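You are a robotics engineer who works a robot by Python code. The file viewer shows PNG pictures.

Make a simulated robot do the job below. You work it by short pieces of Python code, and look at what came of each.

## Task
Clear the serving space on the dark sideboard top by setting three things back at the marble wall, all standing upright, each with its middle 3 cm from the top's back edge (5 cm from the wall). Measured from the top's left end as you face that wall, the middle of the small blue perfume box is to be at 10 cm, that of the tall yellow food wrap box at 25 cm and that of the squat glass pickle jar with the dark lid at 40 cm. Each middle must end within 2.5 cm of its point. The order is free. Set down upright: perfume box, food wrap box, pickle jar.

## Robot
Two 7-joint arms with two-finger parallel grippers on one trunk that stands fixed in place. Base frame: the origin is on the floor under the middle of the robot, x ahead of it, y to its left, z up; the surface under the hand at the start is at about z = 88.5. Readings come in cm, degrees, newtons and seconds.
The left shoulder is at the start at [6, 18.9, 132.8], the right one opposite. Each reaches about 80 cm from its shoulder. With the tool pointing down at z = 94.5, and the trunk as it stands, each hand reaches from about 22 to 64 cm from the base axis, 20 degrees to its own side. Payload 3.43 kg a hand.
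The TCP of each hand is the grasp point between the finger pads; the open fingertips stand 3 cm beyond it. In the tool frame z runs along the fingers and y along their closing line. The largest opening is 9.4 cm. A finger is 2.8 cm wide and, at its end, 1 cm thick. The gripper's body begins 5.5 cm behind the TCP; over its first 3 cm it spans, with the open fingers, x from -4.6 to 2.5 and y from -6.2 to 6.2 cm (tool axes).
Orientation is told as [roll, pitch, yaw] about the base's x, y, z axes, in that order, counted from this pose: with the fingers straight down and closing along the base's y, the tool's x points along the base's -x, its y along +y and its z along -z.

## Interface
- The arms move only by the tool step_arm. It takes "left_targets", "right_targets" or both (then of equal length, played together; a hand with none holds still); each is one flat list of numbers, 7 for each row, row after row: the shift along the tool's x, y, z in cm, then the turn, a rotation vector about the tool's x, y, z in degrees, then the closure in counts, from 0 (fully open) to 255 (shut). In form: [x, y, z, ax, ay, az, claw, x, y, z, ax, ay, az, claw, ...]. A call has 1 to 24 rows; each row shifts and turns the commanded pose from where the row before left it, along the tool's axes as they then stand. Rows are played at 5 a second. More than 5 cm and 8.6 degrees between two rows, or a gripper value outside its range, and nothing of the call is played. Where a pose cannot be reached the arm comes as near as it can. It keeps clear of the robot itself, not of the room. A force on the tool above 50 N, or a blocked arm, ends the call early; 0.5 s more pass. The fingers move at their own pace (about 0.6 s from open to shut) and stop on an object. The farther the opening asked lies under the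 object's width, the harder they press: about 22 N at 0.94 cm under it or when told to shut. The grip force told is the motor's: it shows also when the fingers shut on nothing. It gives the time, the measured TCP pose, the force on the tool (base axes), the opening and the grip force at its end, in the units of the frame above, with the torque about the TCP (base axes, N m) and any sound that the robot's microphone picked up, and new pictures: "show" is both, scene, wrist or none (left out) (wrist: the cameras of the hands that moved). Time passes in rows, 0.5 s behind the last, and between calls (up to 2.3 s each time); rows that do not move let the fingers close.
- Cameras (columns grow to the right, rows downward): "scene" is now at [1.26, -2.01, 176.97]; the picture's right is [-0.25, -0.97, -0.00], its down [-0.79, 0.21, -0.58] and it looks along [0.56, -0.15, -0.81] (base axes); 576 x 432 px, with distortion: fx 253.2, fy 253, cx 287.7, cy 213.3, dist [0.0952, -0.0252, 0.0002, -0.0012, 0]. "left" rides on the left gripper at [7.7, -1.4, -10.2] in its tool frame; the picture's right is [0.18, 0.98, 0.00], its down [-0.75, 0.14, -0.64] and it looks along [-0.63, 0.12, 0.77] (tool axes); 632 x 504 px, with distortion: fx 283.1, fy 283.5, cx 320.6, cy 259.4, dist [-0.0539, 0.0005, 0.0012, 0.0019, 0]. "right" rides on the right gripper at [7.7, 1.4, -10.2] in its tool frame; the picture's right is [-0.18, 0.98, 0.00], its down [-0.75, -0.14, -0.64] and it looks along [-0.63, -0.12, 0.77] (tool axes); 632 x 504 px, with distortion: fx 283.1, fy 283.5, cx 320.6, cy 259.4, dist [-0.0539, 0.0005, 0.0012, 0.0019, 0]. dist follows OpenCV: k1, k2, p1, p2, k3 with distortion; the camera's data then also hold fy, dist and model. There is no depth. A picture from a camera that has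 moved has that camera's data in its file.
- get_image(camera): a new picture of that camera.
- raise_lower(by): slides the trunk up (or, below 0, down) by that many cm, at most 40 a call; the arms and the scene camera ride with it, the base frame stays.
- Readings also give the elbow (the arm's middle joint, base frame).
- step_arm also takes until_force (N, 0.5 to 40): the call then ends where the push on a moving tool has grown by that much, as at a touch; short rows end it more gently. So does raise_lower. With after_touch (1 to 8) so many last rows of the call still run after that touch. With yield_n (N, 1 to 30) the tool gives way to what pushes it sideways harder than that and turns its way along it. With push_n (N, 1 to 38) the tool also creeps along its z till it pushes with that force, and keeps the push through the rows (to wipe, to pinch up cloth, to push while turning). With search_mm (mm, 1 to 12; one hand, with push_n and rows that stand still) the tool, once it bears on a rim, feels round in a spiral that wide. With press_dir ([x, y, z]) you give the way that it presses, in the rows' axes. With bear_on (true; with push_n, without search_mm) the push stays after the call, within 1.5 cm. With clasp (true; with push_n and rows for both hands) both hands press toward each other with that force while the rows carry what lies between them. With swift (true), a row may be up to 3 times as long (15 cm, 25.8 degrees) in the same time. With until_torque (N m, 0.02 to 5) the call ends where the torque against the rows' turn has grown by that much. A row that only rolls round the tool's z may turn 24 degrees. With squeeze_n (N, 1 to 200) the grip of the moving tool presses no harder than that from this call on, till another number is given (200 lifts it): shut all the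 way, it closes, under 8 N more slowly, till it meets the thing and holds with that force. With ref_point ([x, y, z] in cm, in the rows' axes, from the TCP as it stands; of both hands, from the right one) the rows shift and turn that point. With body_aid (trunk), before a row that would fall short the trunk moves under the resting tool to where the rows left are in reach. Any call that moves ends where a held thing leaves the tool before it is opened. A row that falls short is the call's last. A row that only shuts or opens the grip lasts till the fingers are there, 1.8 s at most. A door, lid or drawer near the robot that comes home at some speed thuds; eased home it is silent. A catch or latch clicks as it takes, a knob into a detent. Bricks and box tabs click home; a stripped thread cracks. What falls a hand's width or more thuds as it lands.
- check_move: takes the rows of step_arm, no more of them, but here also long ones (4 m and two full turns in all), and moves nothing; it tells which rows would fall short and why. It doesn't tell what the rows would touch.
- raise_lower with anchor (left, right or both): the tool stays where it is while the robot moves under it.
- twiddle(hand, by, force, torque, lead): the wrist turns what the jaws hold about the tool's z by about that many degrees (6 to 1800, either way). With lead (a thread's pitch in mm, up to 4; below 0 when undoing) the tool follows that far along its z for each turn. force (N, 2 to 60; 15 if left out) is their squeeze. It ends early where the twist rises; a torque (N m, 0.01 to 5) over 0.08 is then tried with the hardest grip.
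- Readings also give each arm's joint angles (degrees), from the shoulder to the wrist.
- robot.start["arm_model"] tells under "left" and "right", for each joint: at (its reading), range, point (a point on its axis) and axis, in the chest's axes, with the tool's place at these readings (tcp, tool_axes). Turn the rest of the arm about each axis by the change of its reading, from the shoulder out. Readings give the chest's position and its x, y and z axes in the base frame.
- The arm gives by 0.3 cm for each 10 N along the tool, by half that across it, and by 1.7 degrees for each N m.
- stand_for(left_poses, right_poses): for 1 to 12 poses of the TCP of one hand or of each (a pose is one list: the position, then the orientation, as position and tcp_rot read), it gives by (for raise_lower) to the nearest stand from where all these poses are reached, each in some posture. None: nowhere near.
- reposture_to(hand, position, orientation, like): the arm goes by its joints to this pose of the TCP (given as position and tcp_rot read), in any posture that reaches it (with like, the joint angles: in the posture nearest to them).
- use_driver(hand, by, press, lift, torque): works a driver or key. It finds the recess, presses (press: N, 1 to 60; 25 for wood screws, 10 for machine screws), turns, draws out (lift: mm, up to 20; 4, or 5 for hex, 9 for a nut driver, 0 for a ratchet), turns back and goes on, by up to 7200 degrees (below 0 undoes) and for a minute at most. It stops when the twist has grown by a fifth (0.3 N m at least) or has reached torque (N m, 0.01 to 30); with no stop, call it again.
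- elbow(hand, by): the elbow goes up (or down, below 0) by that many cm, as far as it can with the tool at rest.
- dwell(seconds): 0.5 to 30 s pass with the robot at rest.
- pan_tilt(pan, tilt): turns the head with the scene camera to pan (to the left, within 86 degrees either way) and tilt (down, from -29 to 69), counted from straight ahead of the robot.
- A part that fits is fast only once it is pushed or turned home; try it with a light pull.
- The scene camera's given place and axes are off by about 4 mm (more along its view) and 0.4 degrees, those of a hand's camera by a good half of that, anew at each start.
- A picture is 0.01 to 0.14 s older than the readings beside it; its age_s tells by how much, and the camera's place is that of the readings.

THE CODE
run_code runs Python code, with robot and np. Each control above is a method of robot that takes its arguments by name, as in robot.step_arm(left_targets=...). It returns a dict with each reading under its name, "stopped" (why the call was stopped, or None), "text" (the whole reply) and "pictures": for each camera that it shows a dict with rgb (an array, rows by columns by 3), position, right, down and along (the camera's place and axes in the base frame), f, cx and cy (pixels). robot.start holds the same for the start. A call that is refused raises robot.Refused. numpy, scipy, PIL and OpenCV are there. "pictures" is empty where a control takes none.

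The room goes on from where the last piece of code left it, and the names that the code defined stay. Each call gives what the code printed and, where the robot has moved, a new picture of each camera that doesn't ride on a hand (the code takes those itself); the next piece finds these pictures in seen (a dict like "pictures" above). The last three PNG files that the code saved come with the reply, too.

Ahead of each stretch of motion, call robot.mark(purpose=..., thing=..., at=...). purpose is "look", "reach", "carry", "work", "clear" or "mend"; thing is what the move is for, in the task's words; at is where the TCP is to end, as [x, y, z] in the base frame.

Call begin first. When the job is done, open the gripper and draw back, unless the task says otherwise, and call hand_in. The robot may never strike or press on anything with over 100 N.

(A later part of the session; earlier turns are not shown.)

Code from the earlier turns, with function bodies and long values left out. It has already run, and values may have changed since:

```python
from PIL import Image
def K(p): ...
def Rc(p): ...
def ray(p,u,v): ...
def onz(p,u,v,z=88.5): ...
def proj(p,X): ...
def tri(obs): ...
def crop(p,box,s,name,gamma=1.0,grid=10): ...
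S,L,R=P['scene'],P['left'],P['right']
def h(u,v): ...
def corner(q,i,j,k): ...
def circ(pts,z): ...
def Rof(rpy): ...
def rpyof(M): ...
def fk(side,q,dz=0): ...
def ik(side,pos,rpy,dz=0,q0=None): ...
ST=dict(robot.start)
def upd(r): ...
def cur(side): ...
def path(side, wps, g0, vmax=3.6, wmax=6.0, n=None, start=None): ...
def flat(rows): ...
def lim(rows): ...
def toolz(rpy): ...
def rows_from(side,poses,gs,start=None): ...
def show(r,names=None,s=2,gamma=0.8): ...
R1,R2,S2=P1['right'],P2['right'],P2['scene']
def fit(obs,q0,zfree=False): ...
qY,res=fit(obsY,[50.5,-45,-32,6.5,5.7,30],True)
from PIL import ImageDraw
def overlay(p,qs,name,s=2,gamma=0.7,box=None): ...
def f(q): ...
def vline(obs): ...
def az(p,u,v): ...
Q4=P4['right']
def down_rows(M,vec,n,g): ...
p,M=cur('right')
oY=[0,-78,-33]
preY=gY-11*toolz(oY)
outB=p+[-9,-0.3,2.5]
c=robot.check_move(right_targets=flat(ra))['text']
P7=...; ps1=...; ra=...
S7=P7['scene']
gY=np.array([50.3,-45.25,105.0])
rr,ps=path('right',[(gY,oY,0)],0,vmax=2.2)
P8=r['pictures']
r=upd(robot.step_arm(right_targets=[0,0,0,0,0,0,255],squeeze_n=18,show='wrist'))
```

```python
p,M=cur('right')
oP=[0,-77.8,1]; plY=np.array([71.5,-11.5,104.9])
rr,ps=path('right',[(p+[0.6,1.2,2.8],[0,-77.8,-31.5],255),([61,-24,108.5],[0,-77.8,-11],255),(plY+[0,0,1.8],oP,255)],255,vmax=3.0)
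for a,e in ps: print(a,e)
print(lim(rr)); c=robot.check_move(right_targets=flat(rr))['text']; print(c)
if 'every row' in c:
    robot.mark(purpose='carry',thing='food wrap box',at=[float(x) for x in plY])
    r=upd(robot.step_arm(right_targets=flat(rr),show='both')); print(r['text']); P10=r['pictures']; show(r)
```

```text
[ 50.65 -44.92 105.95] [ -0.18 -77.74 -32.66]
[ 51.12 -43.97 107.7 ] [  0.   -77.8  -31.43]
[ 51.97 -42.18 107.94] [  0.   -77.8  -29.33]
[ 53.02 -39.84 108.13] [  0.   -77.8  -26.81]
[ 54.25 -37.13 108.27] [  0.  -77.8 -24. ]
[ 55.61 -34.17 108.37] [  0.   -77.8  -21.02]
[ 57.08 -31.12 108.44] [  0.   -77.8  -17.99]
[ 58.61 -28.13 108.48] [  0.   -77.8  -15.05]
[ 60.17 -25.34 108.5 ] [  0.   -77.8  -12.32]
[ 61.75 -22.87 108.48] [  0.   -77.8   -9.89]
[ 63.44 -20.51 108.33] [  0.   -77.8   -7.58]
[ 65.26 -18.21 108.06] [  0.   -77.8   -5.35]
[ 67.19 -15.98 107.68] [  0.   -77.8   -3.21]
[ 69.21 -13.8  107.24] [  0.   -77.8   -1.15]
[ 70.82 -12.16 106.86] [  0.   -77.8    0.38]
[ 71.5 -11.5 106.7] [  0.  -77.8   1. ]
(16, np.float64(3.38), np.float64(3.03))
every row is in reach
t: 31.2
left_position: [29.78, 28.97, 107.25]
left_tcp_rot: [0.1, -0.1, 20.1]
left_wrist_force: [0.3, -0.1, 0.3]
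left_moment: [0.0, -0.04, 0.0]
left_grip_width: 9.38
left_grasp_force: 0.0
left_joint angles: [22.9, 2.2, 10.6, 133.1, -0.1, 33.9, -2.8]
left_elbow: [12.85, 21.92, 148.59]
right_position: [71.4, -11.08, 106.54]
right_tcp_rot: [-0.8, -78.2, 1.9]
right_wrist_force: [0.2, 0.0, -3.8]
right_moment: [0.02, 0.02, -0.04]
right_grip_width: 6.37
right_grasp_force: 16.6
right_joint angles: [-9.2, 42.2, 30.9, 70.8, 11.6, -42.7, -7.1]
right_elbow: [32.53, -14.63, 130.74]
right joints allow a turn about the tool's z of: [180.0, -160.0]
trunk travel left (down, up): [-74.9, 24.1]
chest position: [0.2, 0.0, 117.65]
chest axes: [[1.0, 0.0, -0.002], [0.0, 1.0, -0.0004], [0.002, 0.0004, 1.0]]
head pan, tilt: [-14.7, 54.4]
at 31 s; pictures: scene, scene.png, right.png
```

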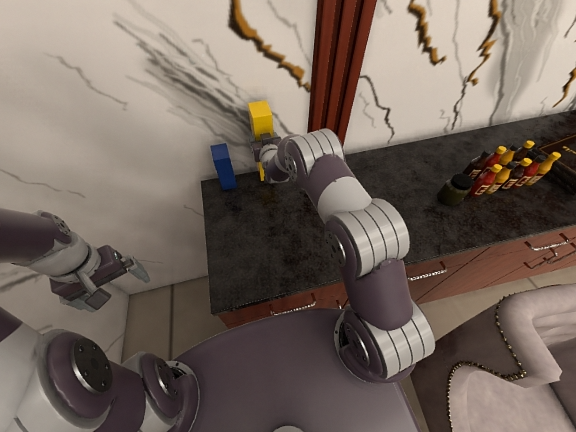

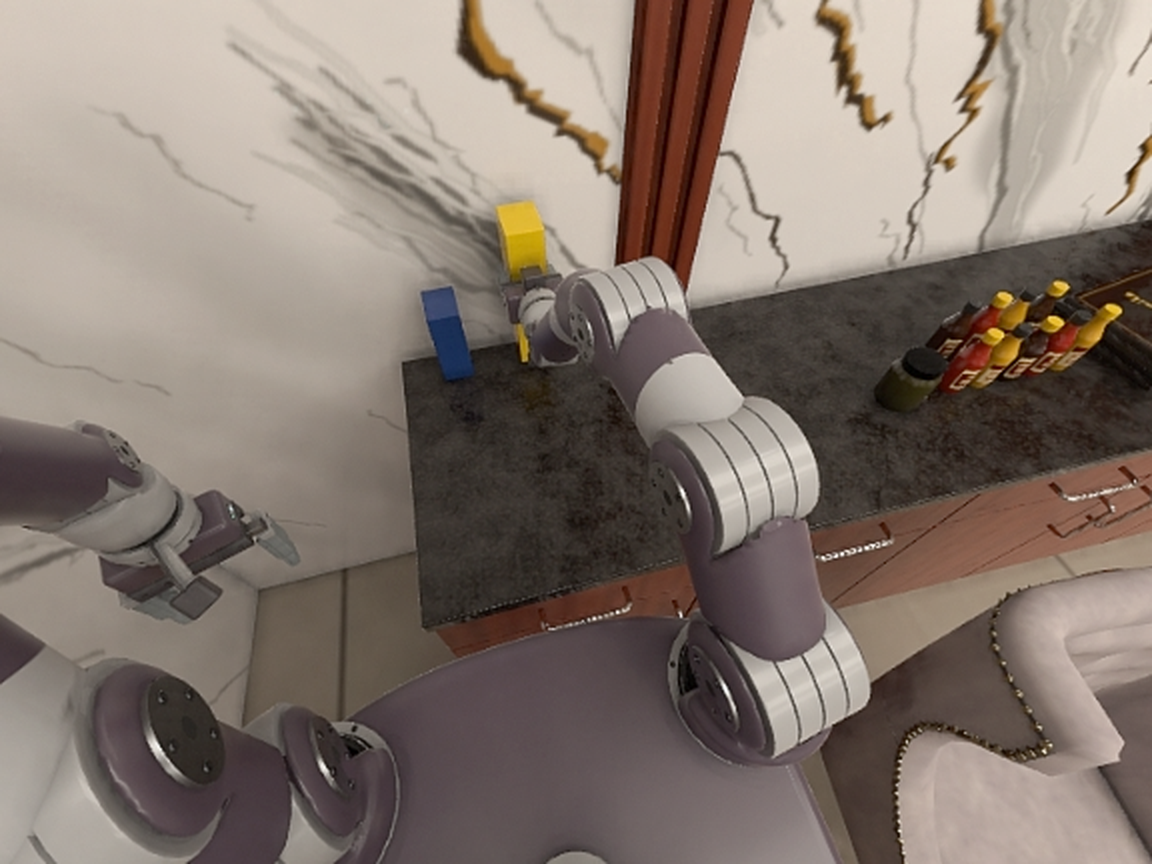

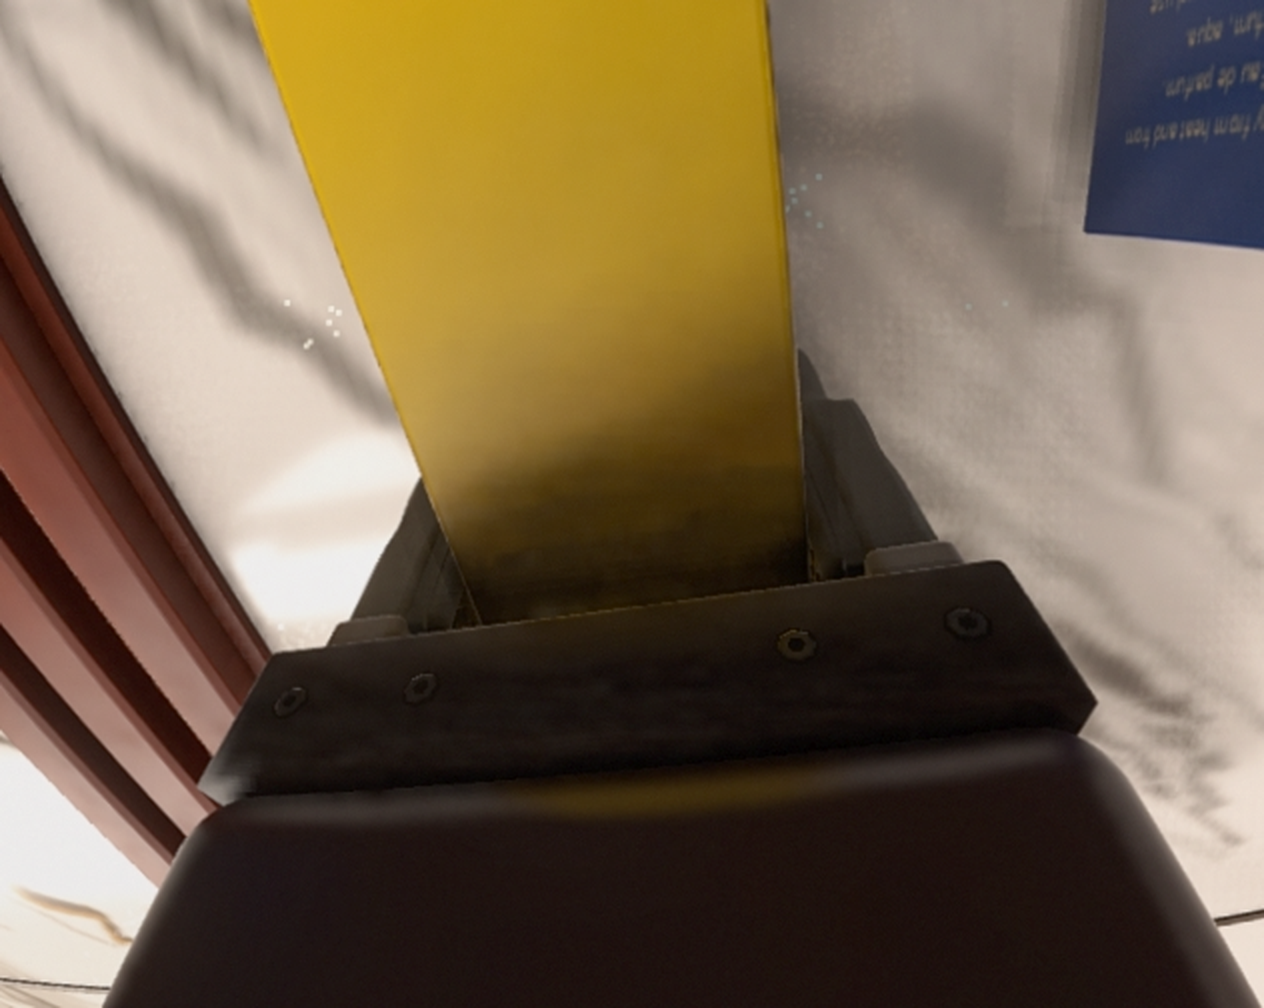

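```python
S10=P10['scene']
print('top',[onz(S10,*h(*uv),117.3) for uv in [(497,206),(531,200),(504,238),(544,231)]])
p,M=cur('right')
rr=np.vstack([down_rows(M,[0.1,-0.3,-1.1],3,255),down_rows(M,[0,0,-1.4],7,255)])
robot.mark(purpose='carry',thing='food wrap box',at=[float(x) for x in plY])
r=upd(robot.step_arm(right_targets=flat(rr),until_force=5,show='wrist')); print(r['text']); show(r)
```

```text
top [array([ 75.23,  -8.74, 117.3 ]), array([ 75.57, -14.1 , 117.3 ]), array([ 67.15,  -8.34, 117.3 ]), array([ 67.39, -14.3 , 117.3 ])]
t: 33.6
left_position: [29.71, 28.81, 107.19]
left_tcp_rot: [0.1, -0.1, 20.1]
left_wrist_force: [0.6, -0.6, 0.5]
left_moment: [-0.02, 0.03, 0.03]
left_grip_width: 9.38
left_grasp_force: 0.1
left_joint angles: [22.9, 2.3, 10.6, 133.1, -0.1, 33.9, -2.8]
left_elbow: [13.19, 21.86, 148.09]
right_position: [71.48, -11.76, 104.92]
right_tcp_rot: [-0.2, -78.2, 1.4]
right_wrist_force: [0.3, -0.6, 0.2]
right_moment: [0.08, 0.03, -0.02]
right_grip_width: 6.37
right_grasp_force: 16.1
right_joint angles: [-8.4, 44.7, 31.2, 69.3, 10.3, -43.9, -6.0]
right_elbow: [33.14, -14.97, 129.63]
right joints allow a turn about the tool's z of: [180.0, -160.0]
trunk travel left (down, up): [-74.9, 24.1]
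chest position: [0.17, 0.01, 117.64]
chest axes: [[1.0, 0.0, -0.0017], [0.0, 1.0, -0.0005], [0.0017, 0.0005, 1.0]]
head pan, tilt: [-14.7, 54.4]
stopped in row 9 (right hand): the force on the tool changed by as much as was asked; the commanded pose now lies on the row's line, as far along as the tool got
at 34 s; pictures: scene, right.png
```

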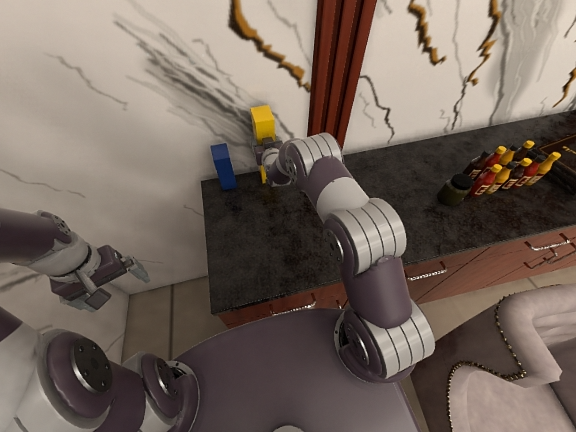

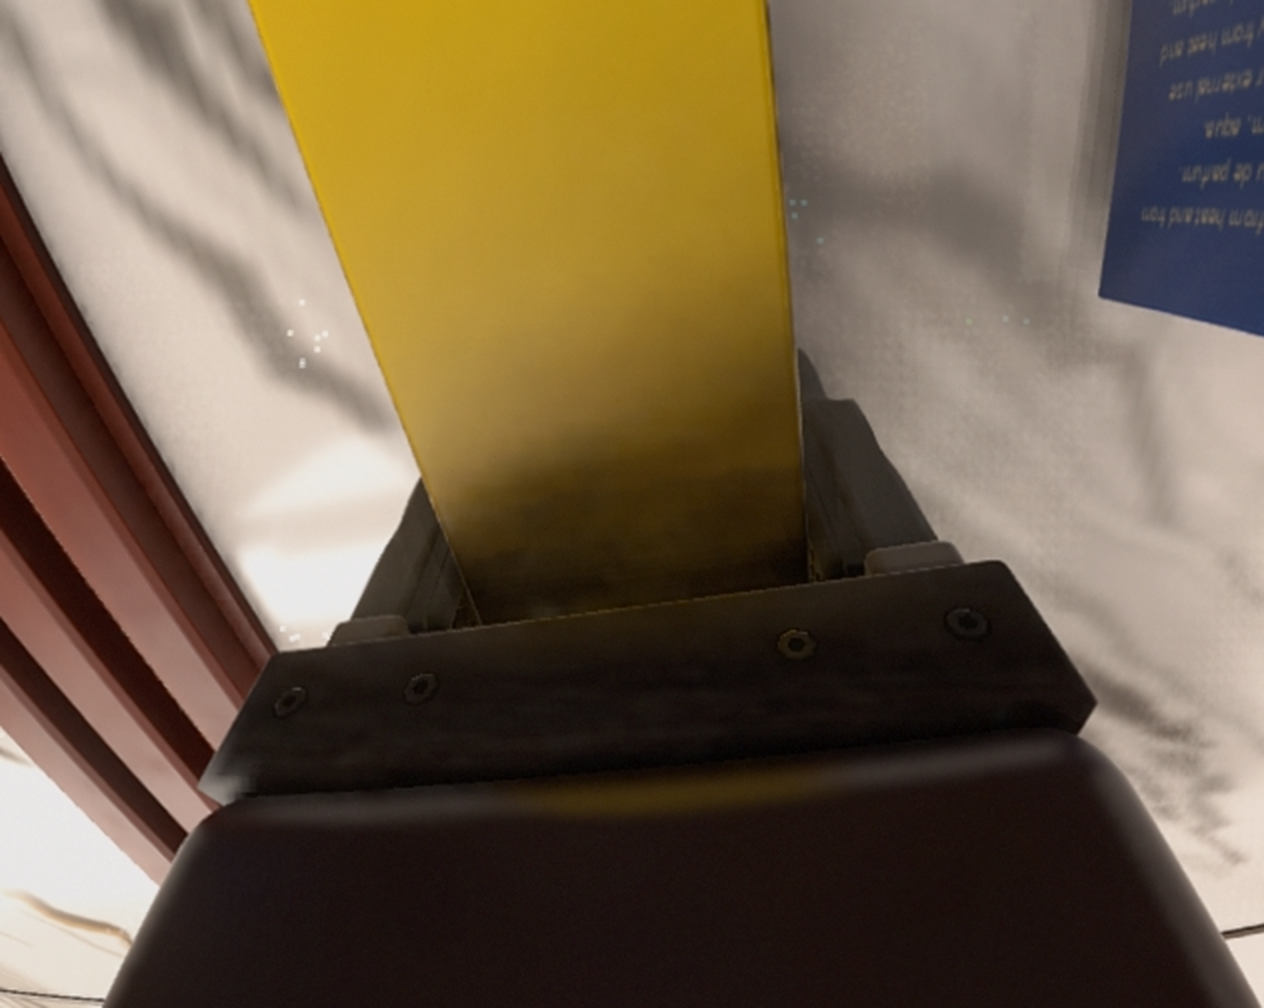

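```python
S11=seen['scene']; R7=P7['right']
print('lid centre',tri([(R,71,274.7),(S11,461.5,179.7)]))
print('ketchup cap',tri([(R,12,298),(S11,496,166.3)]))
print('brown cap',tri([(R,36,326),(S11,485.5,152)]))
print('rear ketchup',tri([(R,16,328.5),(S11,501,147.8)]))
def ovc(p,cyls,name,box,s,gamma=0.6):
    im=crop(p,box,s,None,gamma,20); d=ImageDraw.Draw(im); t=np.linspace(0,2*np.pi,50)
    for cx,cy,rad,z in cyls:
        uv=(proj(p,np.c_[cx+rad*np.cos(t),cy+rad*np.sin(t),np.full(50,z)])-box[:2]+0.5)*s
        d.line([tuple(x) for x in uv],fill=(0,255,0))
    im.save(name)
J=[(43.4,-71.3,3.5,88.7),(43.4,-71.3,3.5,96),(43.4,-71.3,3.0,98.3)]
ovc(S11,J,'a.png',(425,130,510,215),10); ovc(R7,J,'b.png',(0,0,150,190),5); ovc(R,J,'c.png',(0,200,160,360),6)
```

```text
lid centre (array([ 44.66, -73.45,  96.75]), [array([0.4, 1.2]), array([0.2, 0.6])])
ketchup cap (array([ 44.8 , -83.56, 100.19]), [array([0.2, 0.6]), array([0.1, 0.3])])
brown cap (array([ 51.31, -84.41, 100.69]), [array([-0.1, -0.1]), array([-0., -0.])])
rear ketchup (array([ 52.8 , -92.48,  99.34]), [array([0.1, 0.1]), array([0. , 0.1])])
at 34 s; pictures: a.png, b.png, c.png
```

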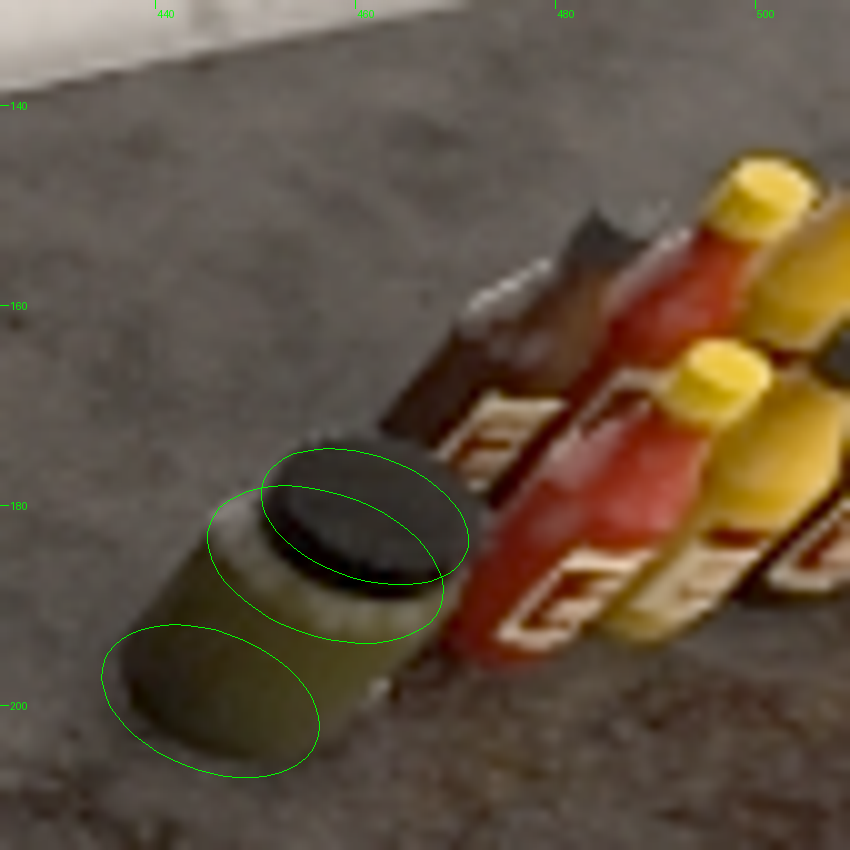

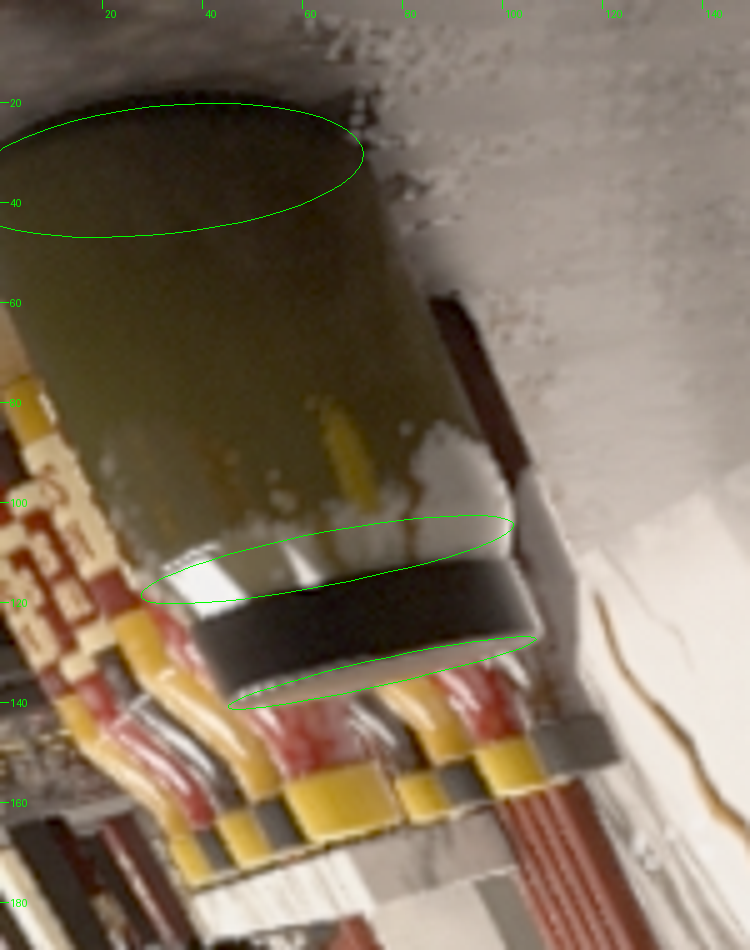

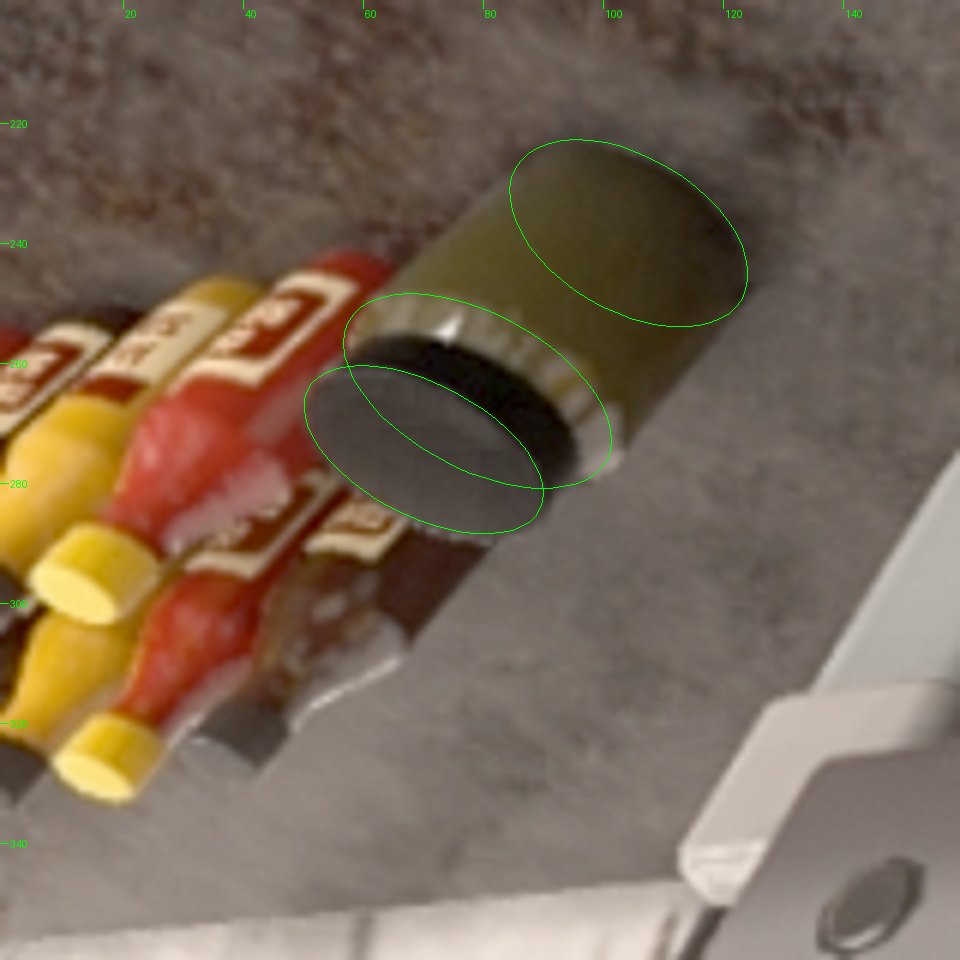

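```python
p,M=cur('right')
oJ=[0,-56,-54.5]; gJ=np.array([43.35,-71.2,94.4]); preJ=gJ-11*toolz(oJ)
outY=p+[-9,-0.3,1.2]
W=[(outY,[0,-77,1],0),([51,-36,104.5],[0,-68,-21],0),(preJ,oJ,0)]
ra,ps1=path('right',W,0,vmax=3.6,wmax=5)
for a,e in ps1: print(a,e)
print(lim(ra)); c=robot.check_move(right_targets=flat(ra))['text']; print(c)
if 'every row' in c and len(ra)<=24:
    robot.mark(purpose='clear',thing='food wrap box',at=[float(x) for x in p])
    r=upd(robot.step_arm(right_targets=[0,0,0,0,0,0,0],show='wrist')); print(r['right_grip_width'],r['right_position'],r['right_tcp_rot'],r['right_wrist_force'],r['stopped']); Qo=r['pictures']['right']
    Image.fromarray(Qo['rgb']).save('open.png')
    if r['right_grip_width']>9:
        ra,ps1=path('right',W,0,vmax=3.6,wmax=5)
        robot.mark(purpose='reach',thing='pickle jar',at=[float(x) for x in preJ])
        r=upd(robot.step_arm(right_targets=flat(ra),show='both')); print(r['text']); P12=r['pictures']
        J=[(43.5,-71.4,3.5,88.7),(43.5,-71.4,3.5,96),(43.5,-71.4,3.0,98.3)]
        ovc(P12['right'],J,'a.png',(0,0,632,504),2); show(r,['scene'])
```

```text
[ 70.22 -11.77 105.12] [ -0.17 -78.1    1.39]
[ 67.22 -11.82 105.61] [ -0.09 -77.81   1.32]
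[ 63.84 -11.96 106.05] [ -0.01 -77.31   1.13]
[ 61.46 -12.32 106.11] [ -0.   -76.68   0.74]
[ 59.56 -13.85 106.03] [ -0.   -75.82  -0.63]
[ 57.93 -16.46 105.88] [ -0.   -74.77  -2.93]
[ 56.5  -19.87 105.67] [ -0.   -73.57  -5.93]
[ 55.19 -23.77 105.42] [ -0.   -72.26  -9.41]
[ 53.93 -27.85 105.14] [ -0.   -70.91 -13.13]
[ 52.65 -31.83 104.85] [ -0.   -69.55 -16.86]
[ 51.28 -35.4  104.55] [ -0.   -68.24 -20.38]
[ 49.8  -38.53 104.26] [ -0.   -66.98 -23.67]
[ 48.33 -41.65 103.92] [ -0.   -65.7  -27.08]
[ 46.87 -44.77 103.54] [ -0.   -64.39 -30.61]
[ 45.41 -47.89 103.13] [ -0.   -63.07 -34.25]
[ 43.95 -51.01 102.68] [ -0.   -61.72 -38.01]
[ 42.5  -54.13 102.2 ] [ -0.   -60.36 -41.87]
[ 41.06 -57.25 101.69] [ -0.   -58.97 -45.85]
[ 39.62 -60.37 101.16] [ -0.   -57.56 -49.93]
[ 38.51 -62.78 100.73] [ -0.   -56.46 -53.15]
[ 38.05 -63.78 100.55] [ -0.  -56.  -54.5]
(21, np.float64(4.28), np.float64(4.32))
every row is in reach
9.37 [71.5, -11.73, 104.94] [-0.3, -78.2, 1.4] [0.4, -0.1, -0.5] None
t: 39.5
left_position: [29.76, 28.92, 107.28]
left_tcp_rot: [0.1, -0.2, 20.1]
left_wrist_force: [0.4, -0.5, -0.3]
left_moment: [-0.01, -0.03, 0.03]
left_grip_width: 9.38
left_grasp_force: 0.0
left_joint angles: [22.9, 2.4, 10.6, 133.0, -0.1, 33.9, -2.7]
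left_elbow: [13.19, 21.86, 148.09]
right_position: [38.06, -63.84, 100.96]
right_tcp_rot: [0.1, -56.1, -54.3]
right_wrist_force: [-0.5, 0.3, 0.2]
right_moment: [0.01, -0.01, 0.01]
right_grip_width: 9.37
right_grasp_force: 0.1
right_joint angles: [54.6, 27.9, 37.0, 89.4, -0.7, -30.4, 0.5]
right_elbow: [19.67, -37.97, 135.31]
right joints allow a turn about the tool's z of: [170.0, -170.0]
trunk travel left (down, up): [-74.9, 24.1]
chest position: [0.11, -0.23, 117.65]
chest axes: [[1.0, 0.0, -0.0008], [0.0, 1.0, 0.0008], [0.0008, -0.0008, 1.0]]
head pan, tilt: [-14.7, 54.4]
at 40 s; pictures: scene, open.png, a.png, scene.png
```

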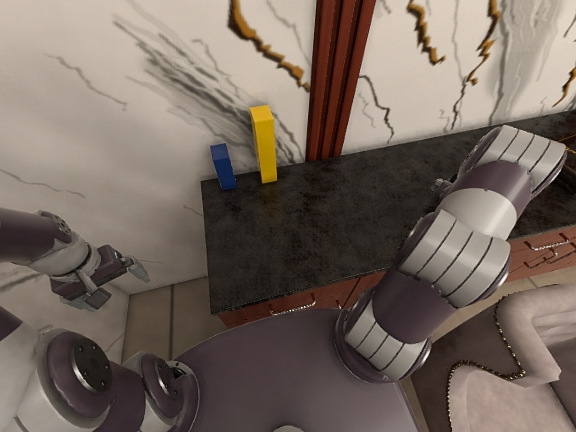

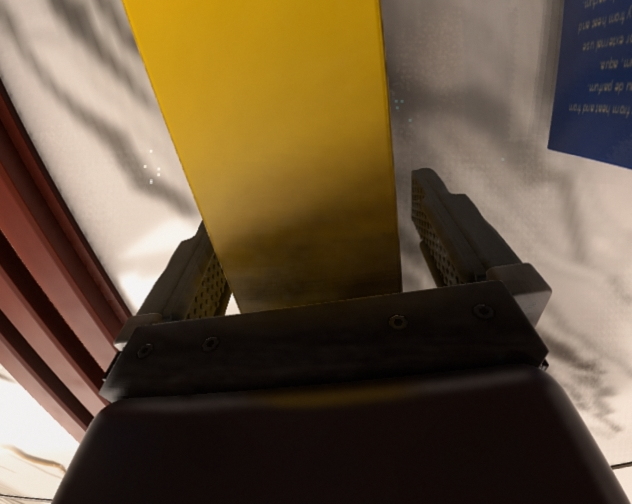

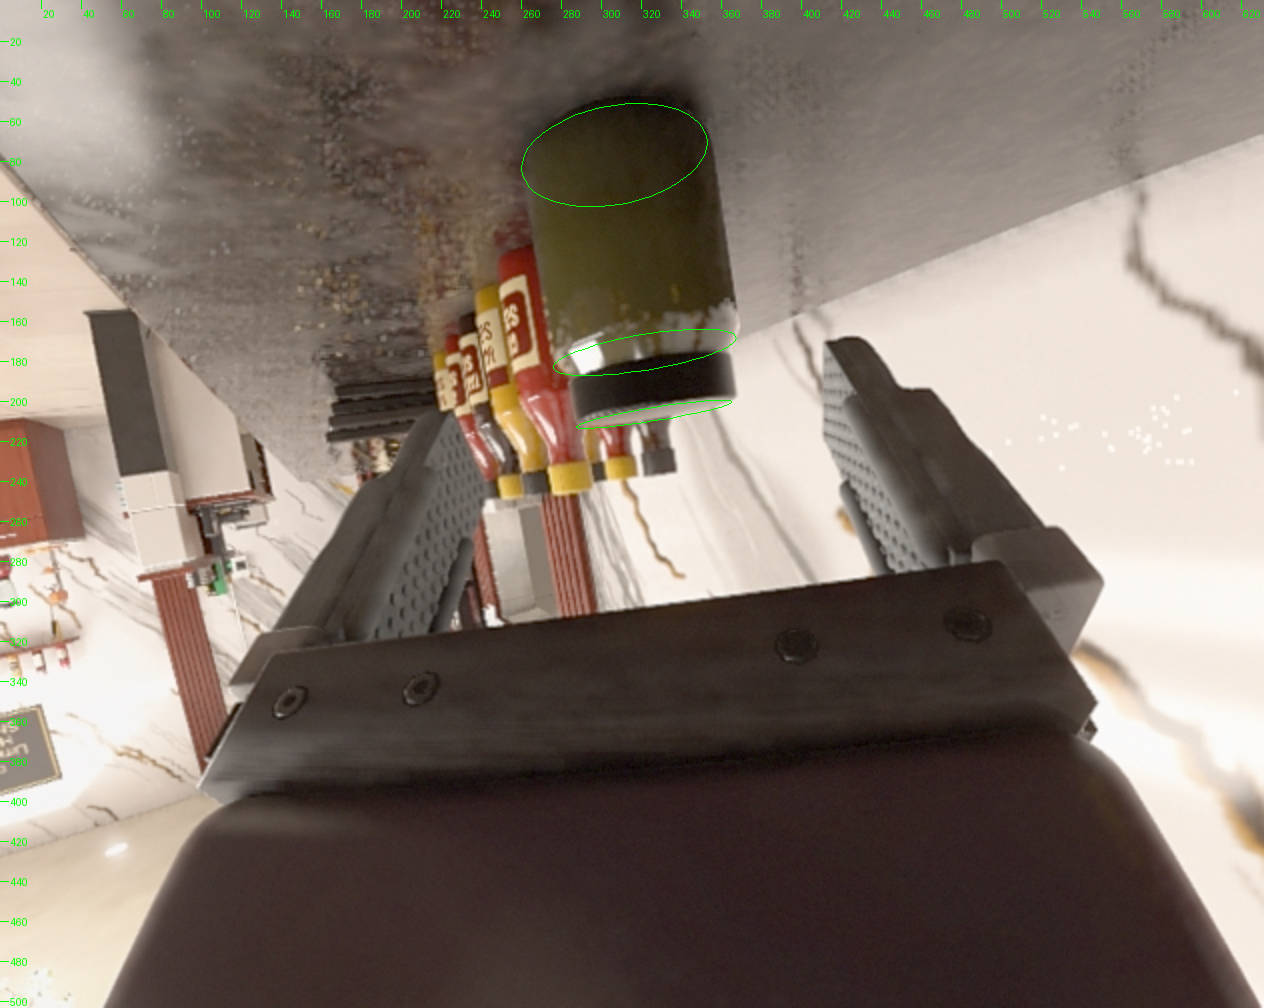

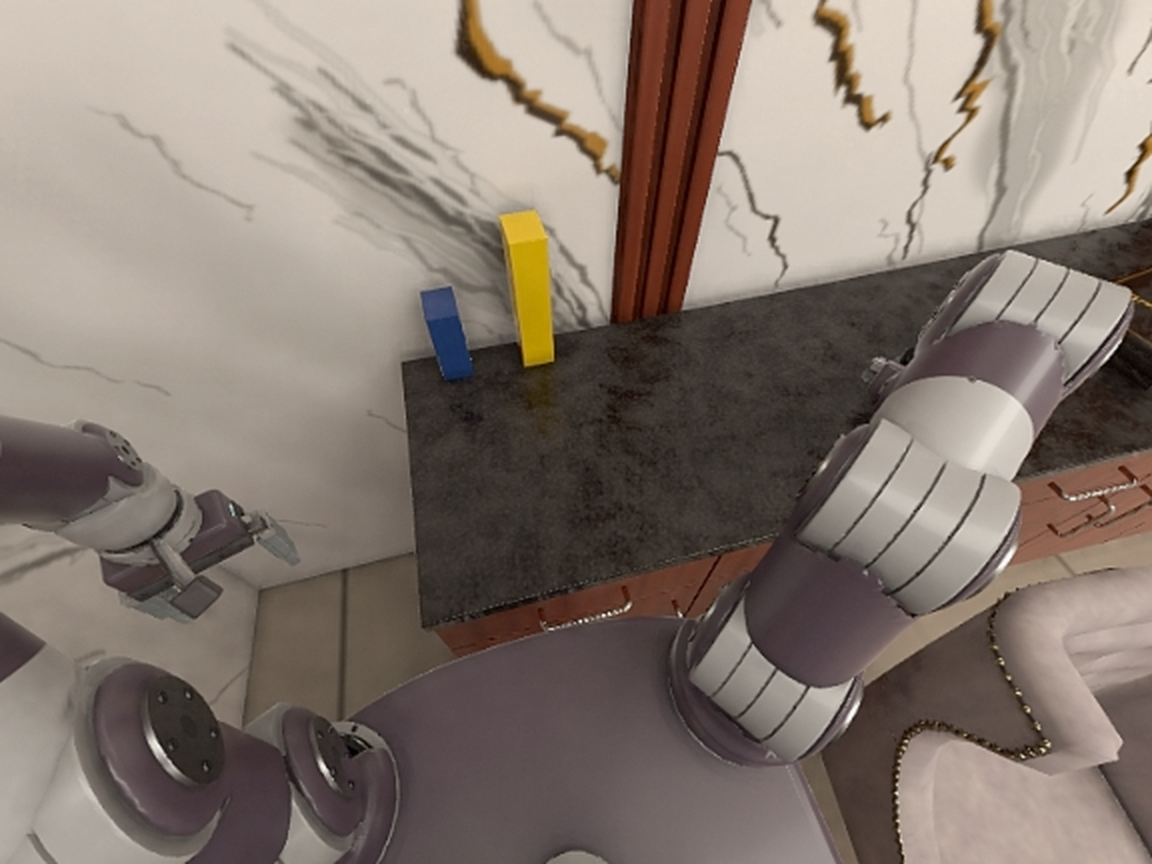

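```python
S12=P12['scene']
print('yellow front base',onz(S12,*h(524,366)),onz(S12,*h(554,361)))
gJ=np.array([43.4,-71.1,94.4])
rr,ps=path('right',[(gJ,oJ,0)],0,vmax=2.0)
c=robot.check_move(right_targets=flat(rr))['text']; print(c)
robot.mark(purpose='reach',thing='pickle jar',at=[float(x) for x in gJ])
r=upd(robot.step_arm(right_targets=flat(rr),show='wrist')); print(r['text']); P13=r['pictures']
J=[(43.5,-71.3,3.6,88.7),(43.5,-71.3,3.6,95.5),(43.5,-71.3,3.05,98.3)]
ovc(P13['right'],J,'a.png',(0,0,632,504),2)
```

```text
yellow front base [68.53 -9.15 88.5 ] [ 68.35 -15.08  88.5 ]
every row is in reach
t: 41.5
left_position: [29.79, 28.9, 107.28]
left_tcp_rot: [0.1, -0.2, 20.1]
left_wrist_force: [0.1, 0.4, -0.8]
left_moment: [0.0, -0.03, 0.01]
left_grip_width: 9.38
left_grasp_force: 0.0
left_joint angles: [22.9, 2.4, 10.6, 133.0, -0.1, 33.9, -2.7]
left_elbow: [13.19, 21.86, 148.09]
right_position: [43.49, -70.96, 94.04]
right_tcp_rot: [-0.1, -55.9, -54.7]
right_wrist_force: [1.0, -0.2, 0.0]
right_moment: [0.01, -0.02, -0.03]
right_grip_width: 9.37
right_grasp_force: 0.0
right_joint angles: [54.2, 53.2, 28.2, 64.4, 1.1, -21.6, -0.7]
right_elbow: [22.82, -42.46, 126.39]
right joints allow a turn about the tool's z of: [170.0, -170.0]
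trunk travel left (down, up): [-74.9, 24.1]
chest position: [0.13, -0.26, 117.65]
chest axes: [[1.0, 0.0, -0.001], [0.0, 1.0, 0.0011], [0.001, -0.0011, 1.0]]
head pan, tilt: [-14.7, 54.4]
at 42 s; pictures: scene, a.png
```

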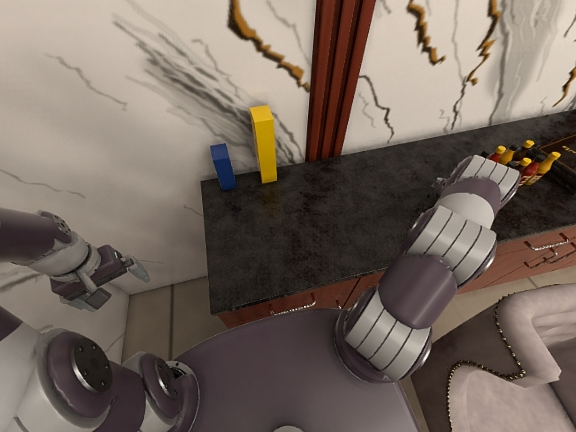

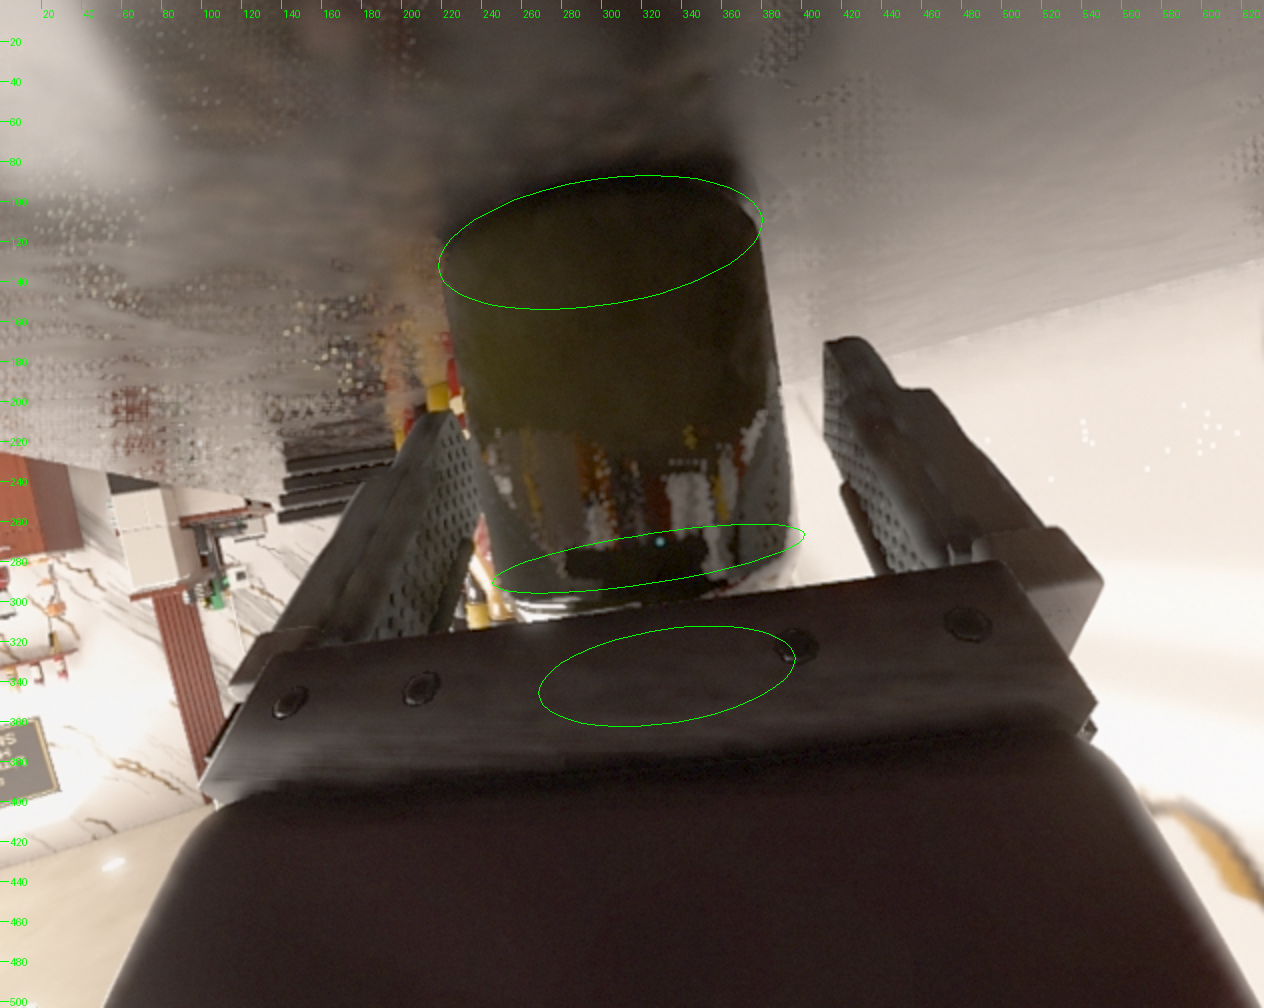

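```python
robot.mark(purpose='reach',thing='pickle jar',at=[float(x) for x in ST['right_position']])
r=upd(robot.step_arm(right_targets=[0,-0.15,0,0,0,0,30, 0,0,0,0,0,0,255],squeeze_n=25,show='wrist')); print(r['text']); P14=r['pictures']
ovc(P14['right'],J,'a.png',(0,0,632,504),2)
```

```text
t: 42.5
left_position: [29.77, 28.93, 107.28]
left_tcp_rot: [0.1, -0.2, 20.1]
left_wrist_force: [0.4, 0.0, 0.6]
left_moment: [-0.03, -0.04, -0.01]
left_grip_width: 9.38
left_grasp_force: 0.0
left_joint angles: [22.9, 2.4, 10.6, 133.0, -0.1, 33.9, -2.7]
left_elbow: [13.19, 21.86, 148.09]
right_position: [43.41, -71.14, 94.23]
right_tcp_rot: [0.4, -56.0, -54.9]
right_wrist_force: [-0.4, 0.2, 2.0]
right_moment: [0.16, -0.16, -0.01]
right_grip_width: 7.49
right_grasp_force: 22.7
right_joint angles: [54.4, 53.4, 28.1, 64.1, 0.4, -21.6, -0.1]
right_elbow: [23.04, -42.55, 126.02]
right joints allow a turn about the tool's z of: [170.0, -170.0]
trunk travel left (down, up): [-74.9, 24.1]
chest position: [0.11, -0.22, 117.65]
chest axes: [[1.0, 0.0, -0.0008], [0.0, 1.0, 0.0008], [0.0008, -0.0008, 1.0]]
head pan, tilt: [-14.7, 54.4]
at 43 s; pictures: scene, a.png
```

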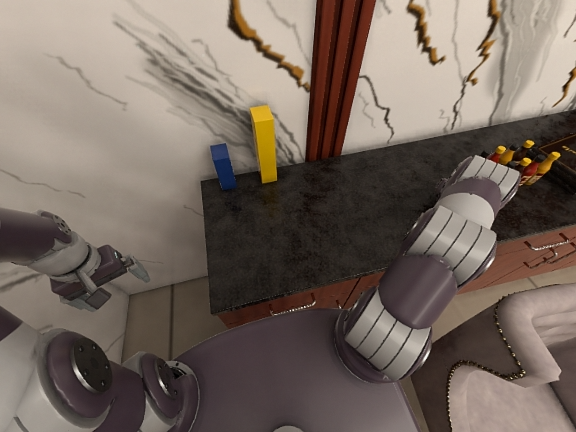

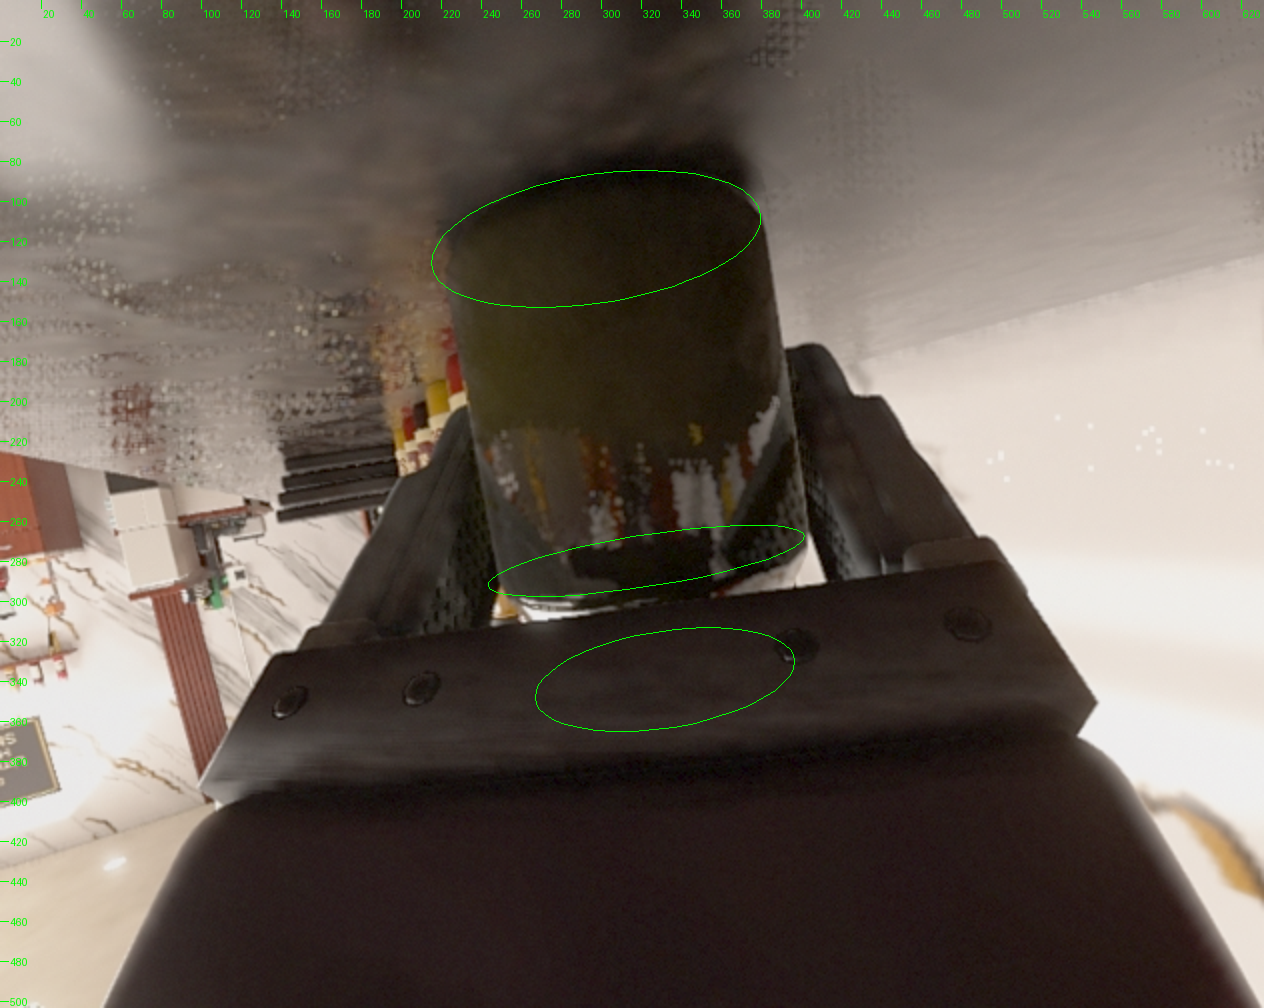

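```python
print('slat',vline([(R2,*h(697,300)),(Q4,*h(928,300))]),vline([(R2,*h(757,300)),(Q4,*h(1066,300))]),vline([(R2,*h(786,300)),(Q4,*h(1108,300))]))
p,M=cur('right')
oP=[0,-56,-6.5]; plJ=np.array([71.2,-26.3,94.2])
rr,ps=path('right',[(p+[0.2,1.3,2.8],[0,-56,-53.7],255),([57,-46,98.5],[0,-56,-28],255),(plJ+[-0.6,0,1.9],oP,255)],255,vmax=3.2)
for a,e in ps: print(a,e)
print(lim(rr)); c=robot.check_move(right_targets=flat(rr))['text']; print(c)
if 'every row' in c:
    robot.mark(purpose='carry',thing='pickle jar',at=[float(x) for x in plJ])
    r=upd(robot.step_arm(right_targets=flat(rr),show='both')); print(r['text']); P15=r['pictures']; show(r)
```

```text
slat [ 75.92 -33.22] [ 76.11 -30.  ] [ 77.6  -28.92]
[ 43.45 -70.78  95.29] [  0.24 -56.   -54.58]
[ 43.63 -69.75  97.05] [  0.   -56.   -53.61]
[ 44.17 -67.94  97.41] [  0.   -56.   -51.81]
[ 45.13 -65.74  97.71] [  0.   -56.   -49.52]
[ 46.42 -63.22  97.95] [ -0.   -56.   -46.84]
[ 47.98 -60.48  98.14] [ -0.   -56.   -43.87]
[ 49.71 -57.59  98.28] [ -0.   -56.   -40.71]
[ 51.54 -54.63  98.39] [ -0.   -56.   -37.46]
[ 53.4  -51.69  98.45] [ -0.   -56.   -34.22]
[ 55.21 -48.84  98.49] [ -0.  -56.  -31.1]
[ 56.89 -46.18  98.5 ] [ -0.   -56.   -28.19]
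[ 58.48 -43.65  98.46] [ -0.   -56.   -25.45]
[ 60.1  -41.15  98.33] [ -0.   -56.   -22.73]
[ 61.75 -38.67  98.12] [ -0.   -56.   -20.03]
[ 63.44 -36.2   97.84] [ -0.   -56.   -17.34]
[ 65.15 -33.75  97.5 ] [ -0.   -56.   -14.66]
[ 66.88 -31.32  97.09] [ -0.   -56.   -12.01]
[ 68.65 -28.91  96.64] [ -0.   -56.    -9.36]
[ 70.03 -27.06  96.26] [ -0.   -56.    -7.33]
[ 70.6 -26.3  96.1] [  0.  -56.   -6.5]
(20, np.float64(3.48), np.float64(3.25))
every row is in reach
t: 47.6
left_position: [29.73, 28.85, 107.18]
left_tcp_rot: [0.1, -0.1, 20.1]
left_wrist_force: [-0.4, -0.3, 1.1]
left_moment: [-0.02, -0.01, 0.01]
left_grip_width: 9.38
left_grasp_force: 0.1
left_joint angles: [23.0, 2.2, 10.6, 133.2, -0.1, 33.9, -2.8]
left_elbow: [12.77, 21.84, 148.38]
right_position: [70.51, -26.21, 95.81]
right_tcp_rot: [-0.4, -55.6, -6.5]
right_wrist_force: [-0.3, -0.1, -4.4]
right_moment: [0.01, -0.01, 0.03]
right_grip_width: 7.49
right_grasp_force: 22.4
right_joint angles: [6.4, 51.6, 27.9, 63.4, 1.3, -18.6, -1.2]
right_elbow: [34.48, -22.01, 126.9]
right joints allow a turn about the tool's z of: [170.0, -170.0]
trunk travel left (down, up): [-74.9, 24.1]
chest position: [0.18, 0.06, 117.53]
chest axes: [[1.0, 0.0, -0.0022], [0.0, 1.0, 0.0002], [0.0022, -0.0002, 1.0]]
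head pan, tilt: [-14.7, 54.4]
at 48 s; pictures: scene, scene.png, right.png
```

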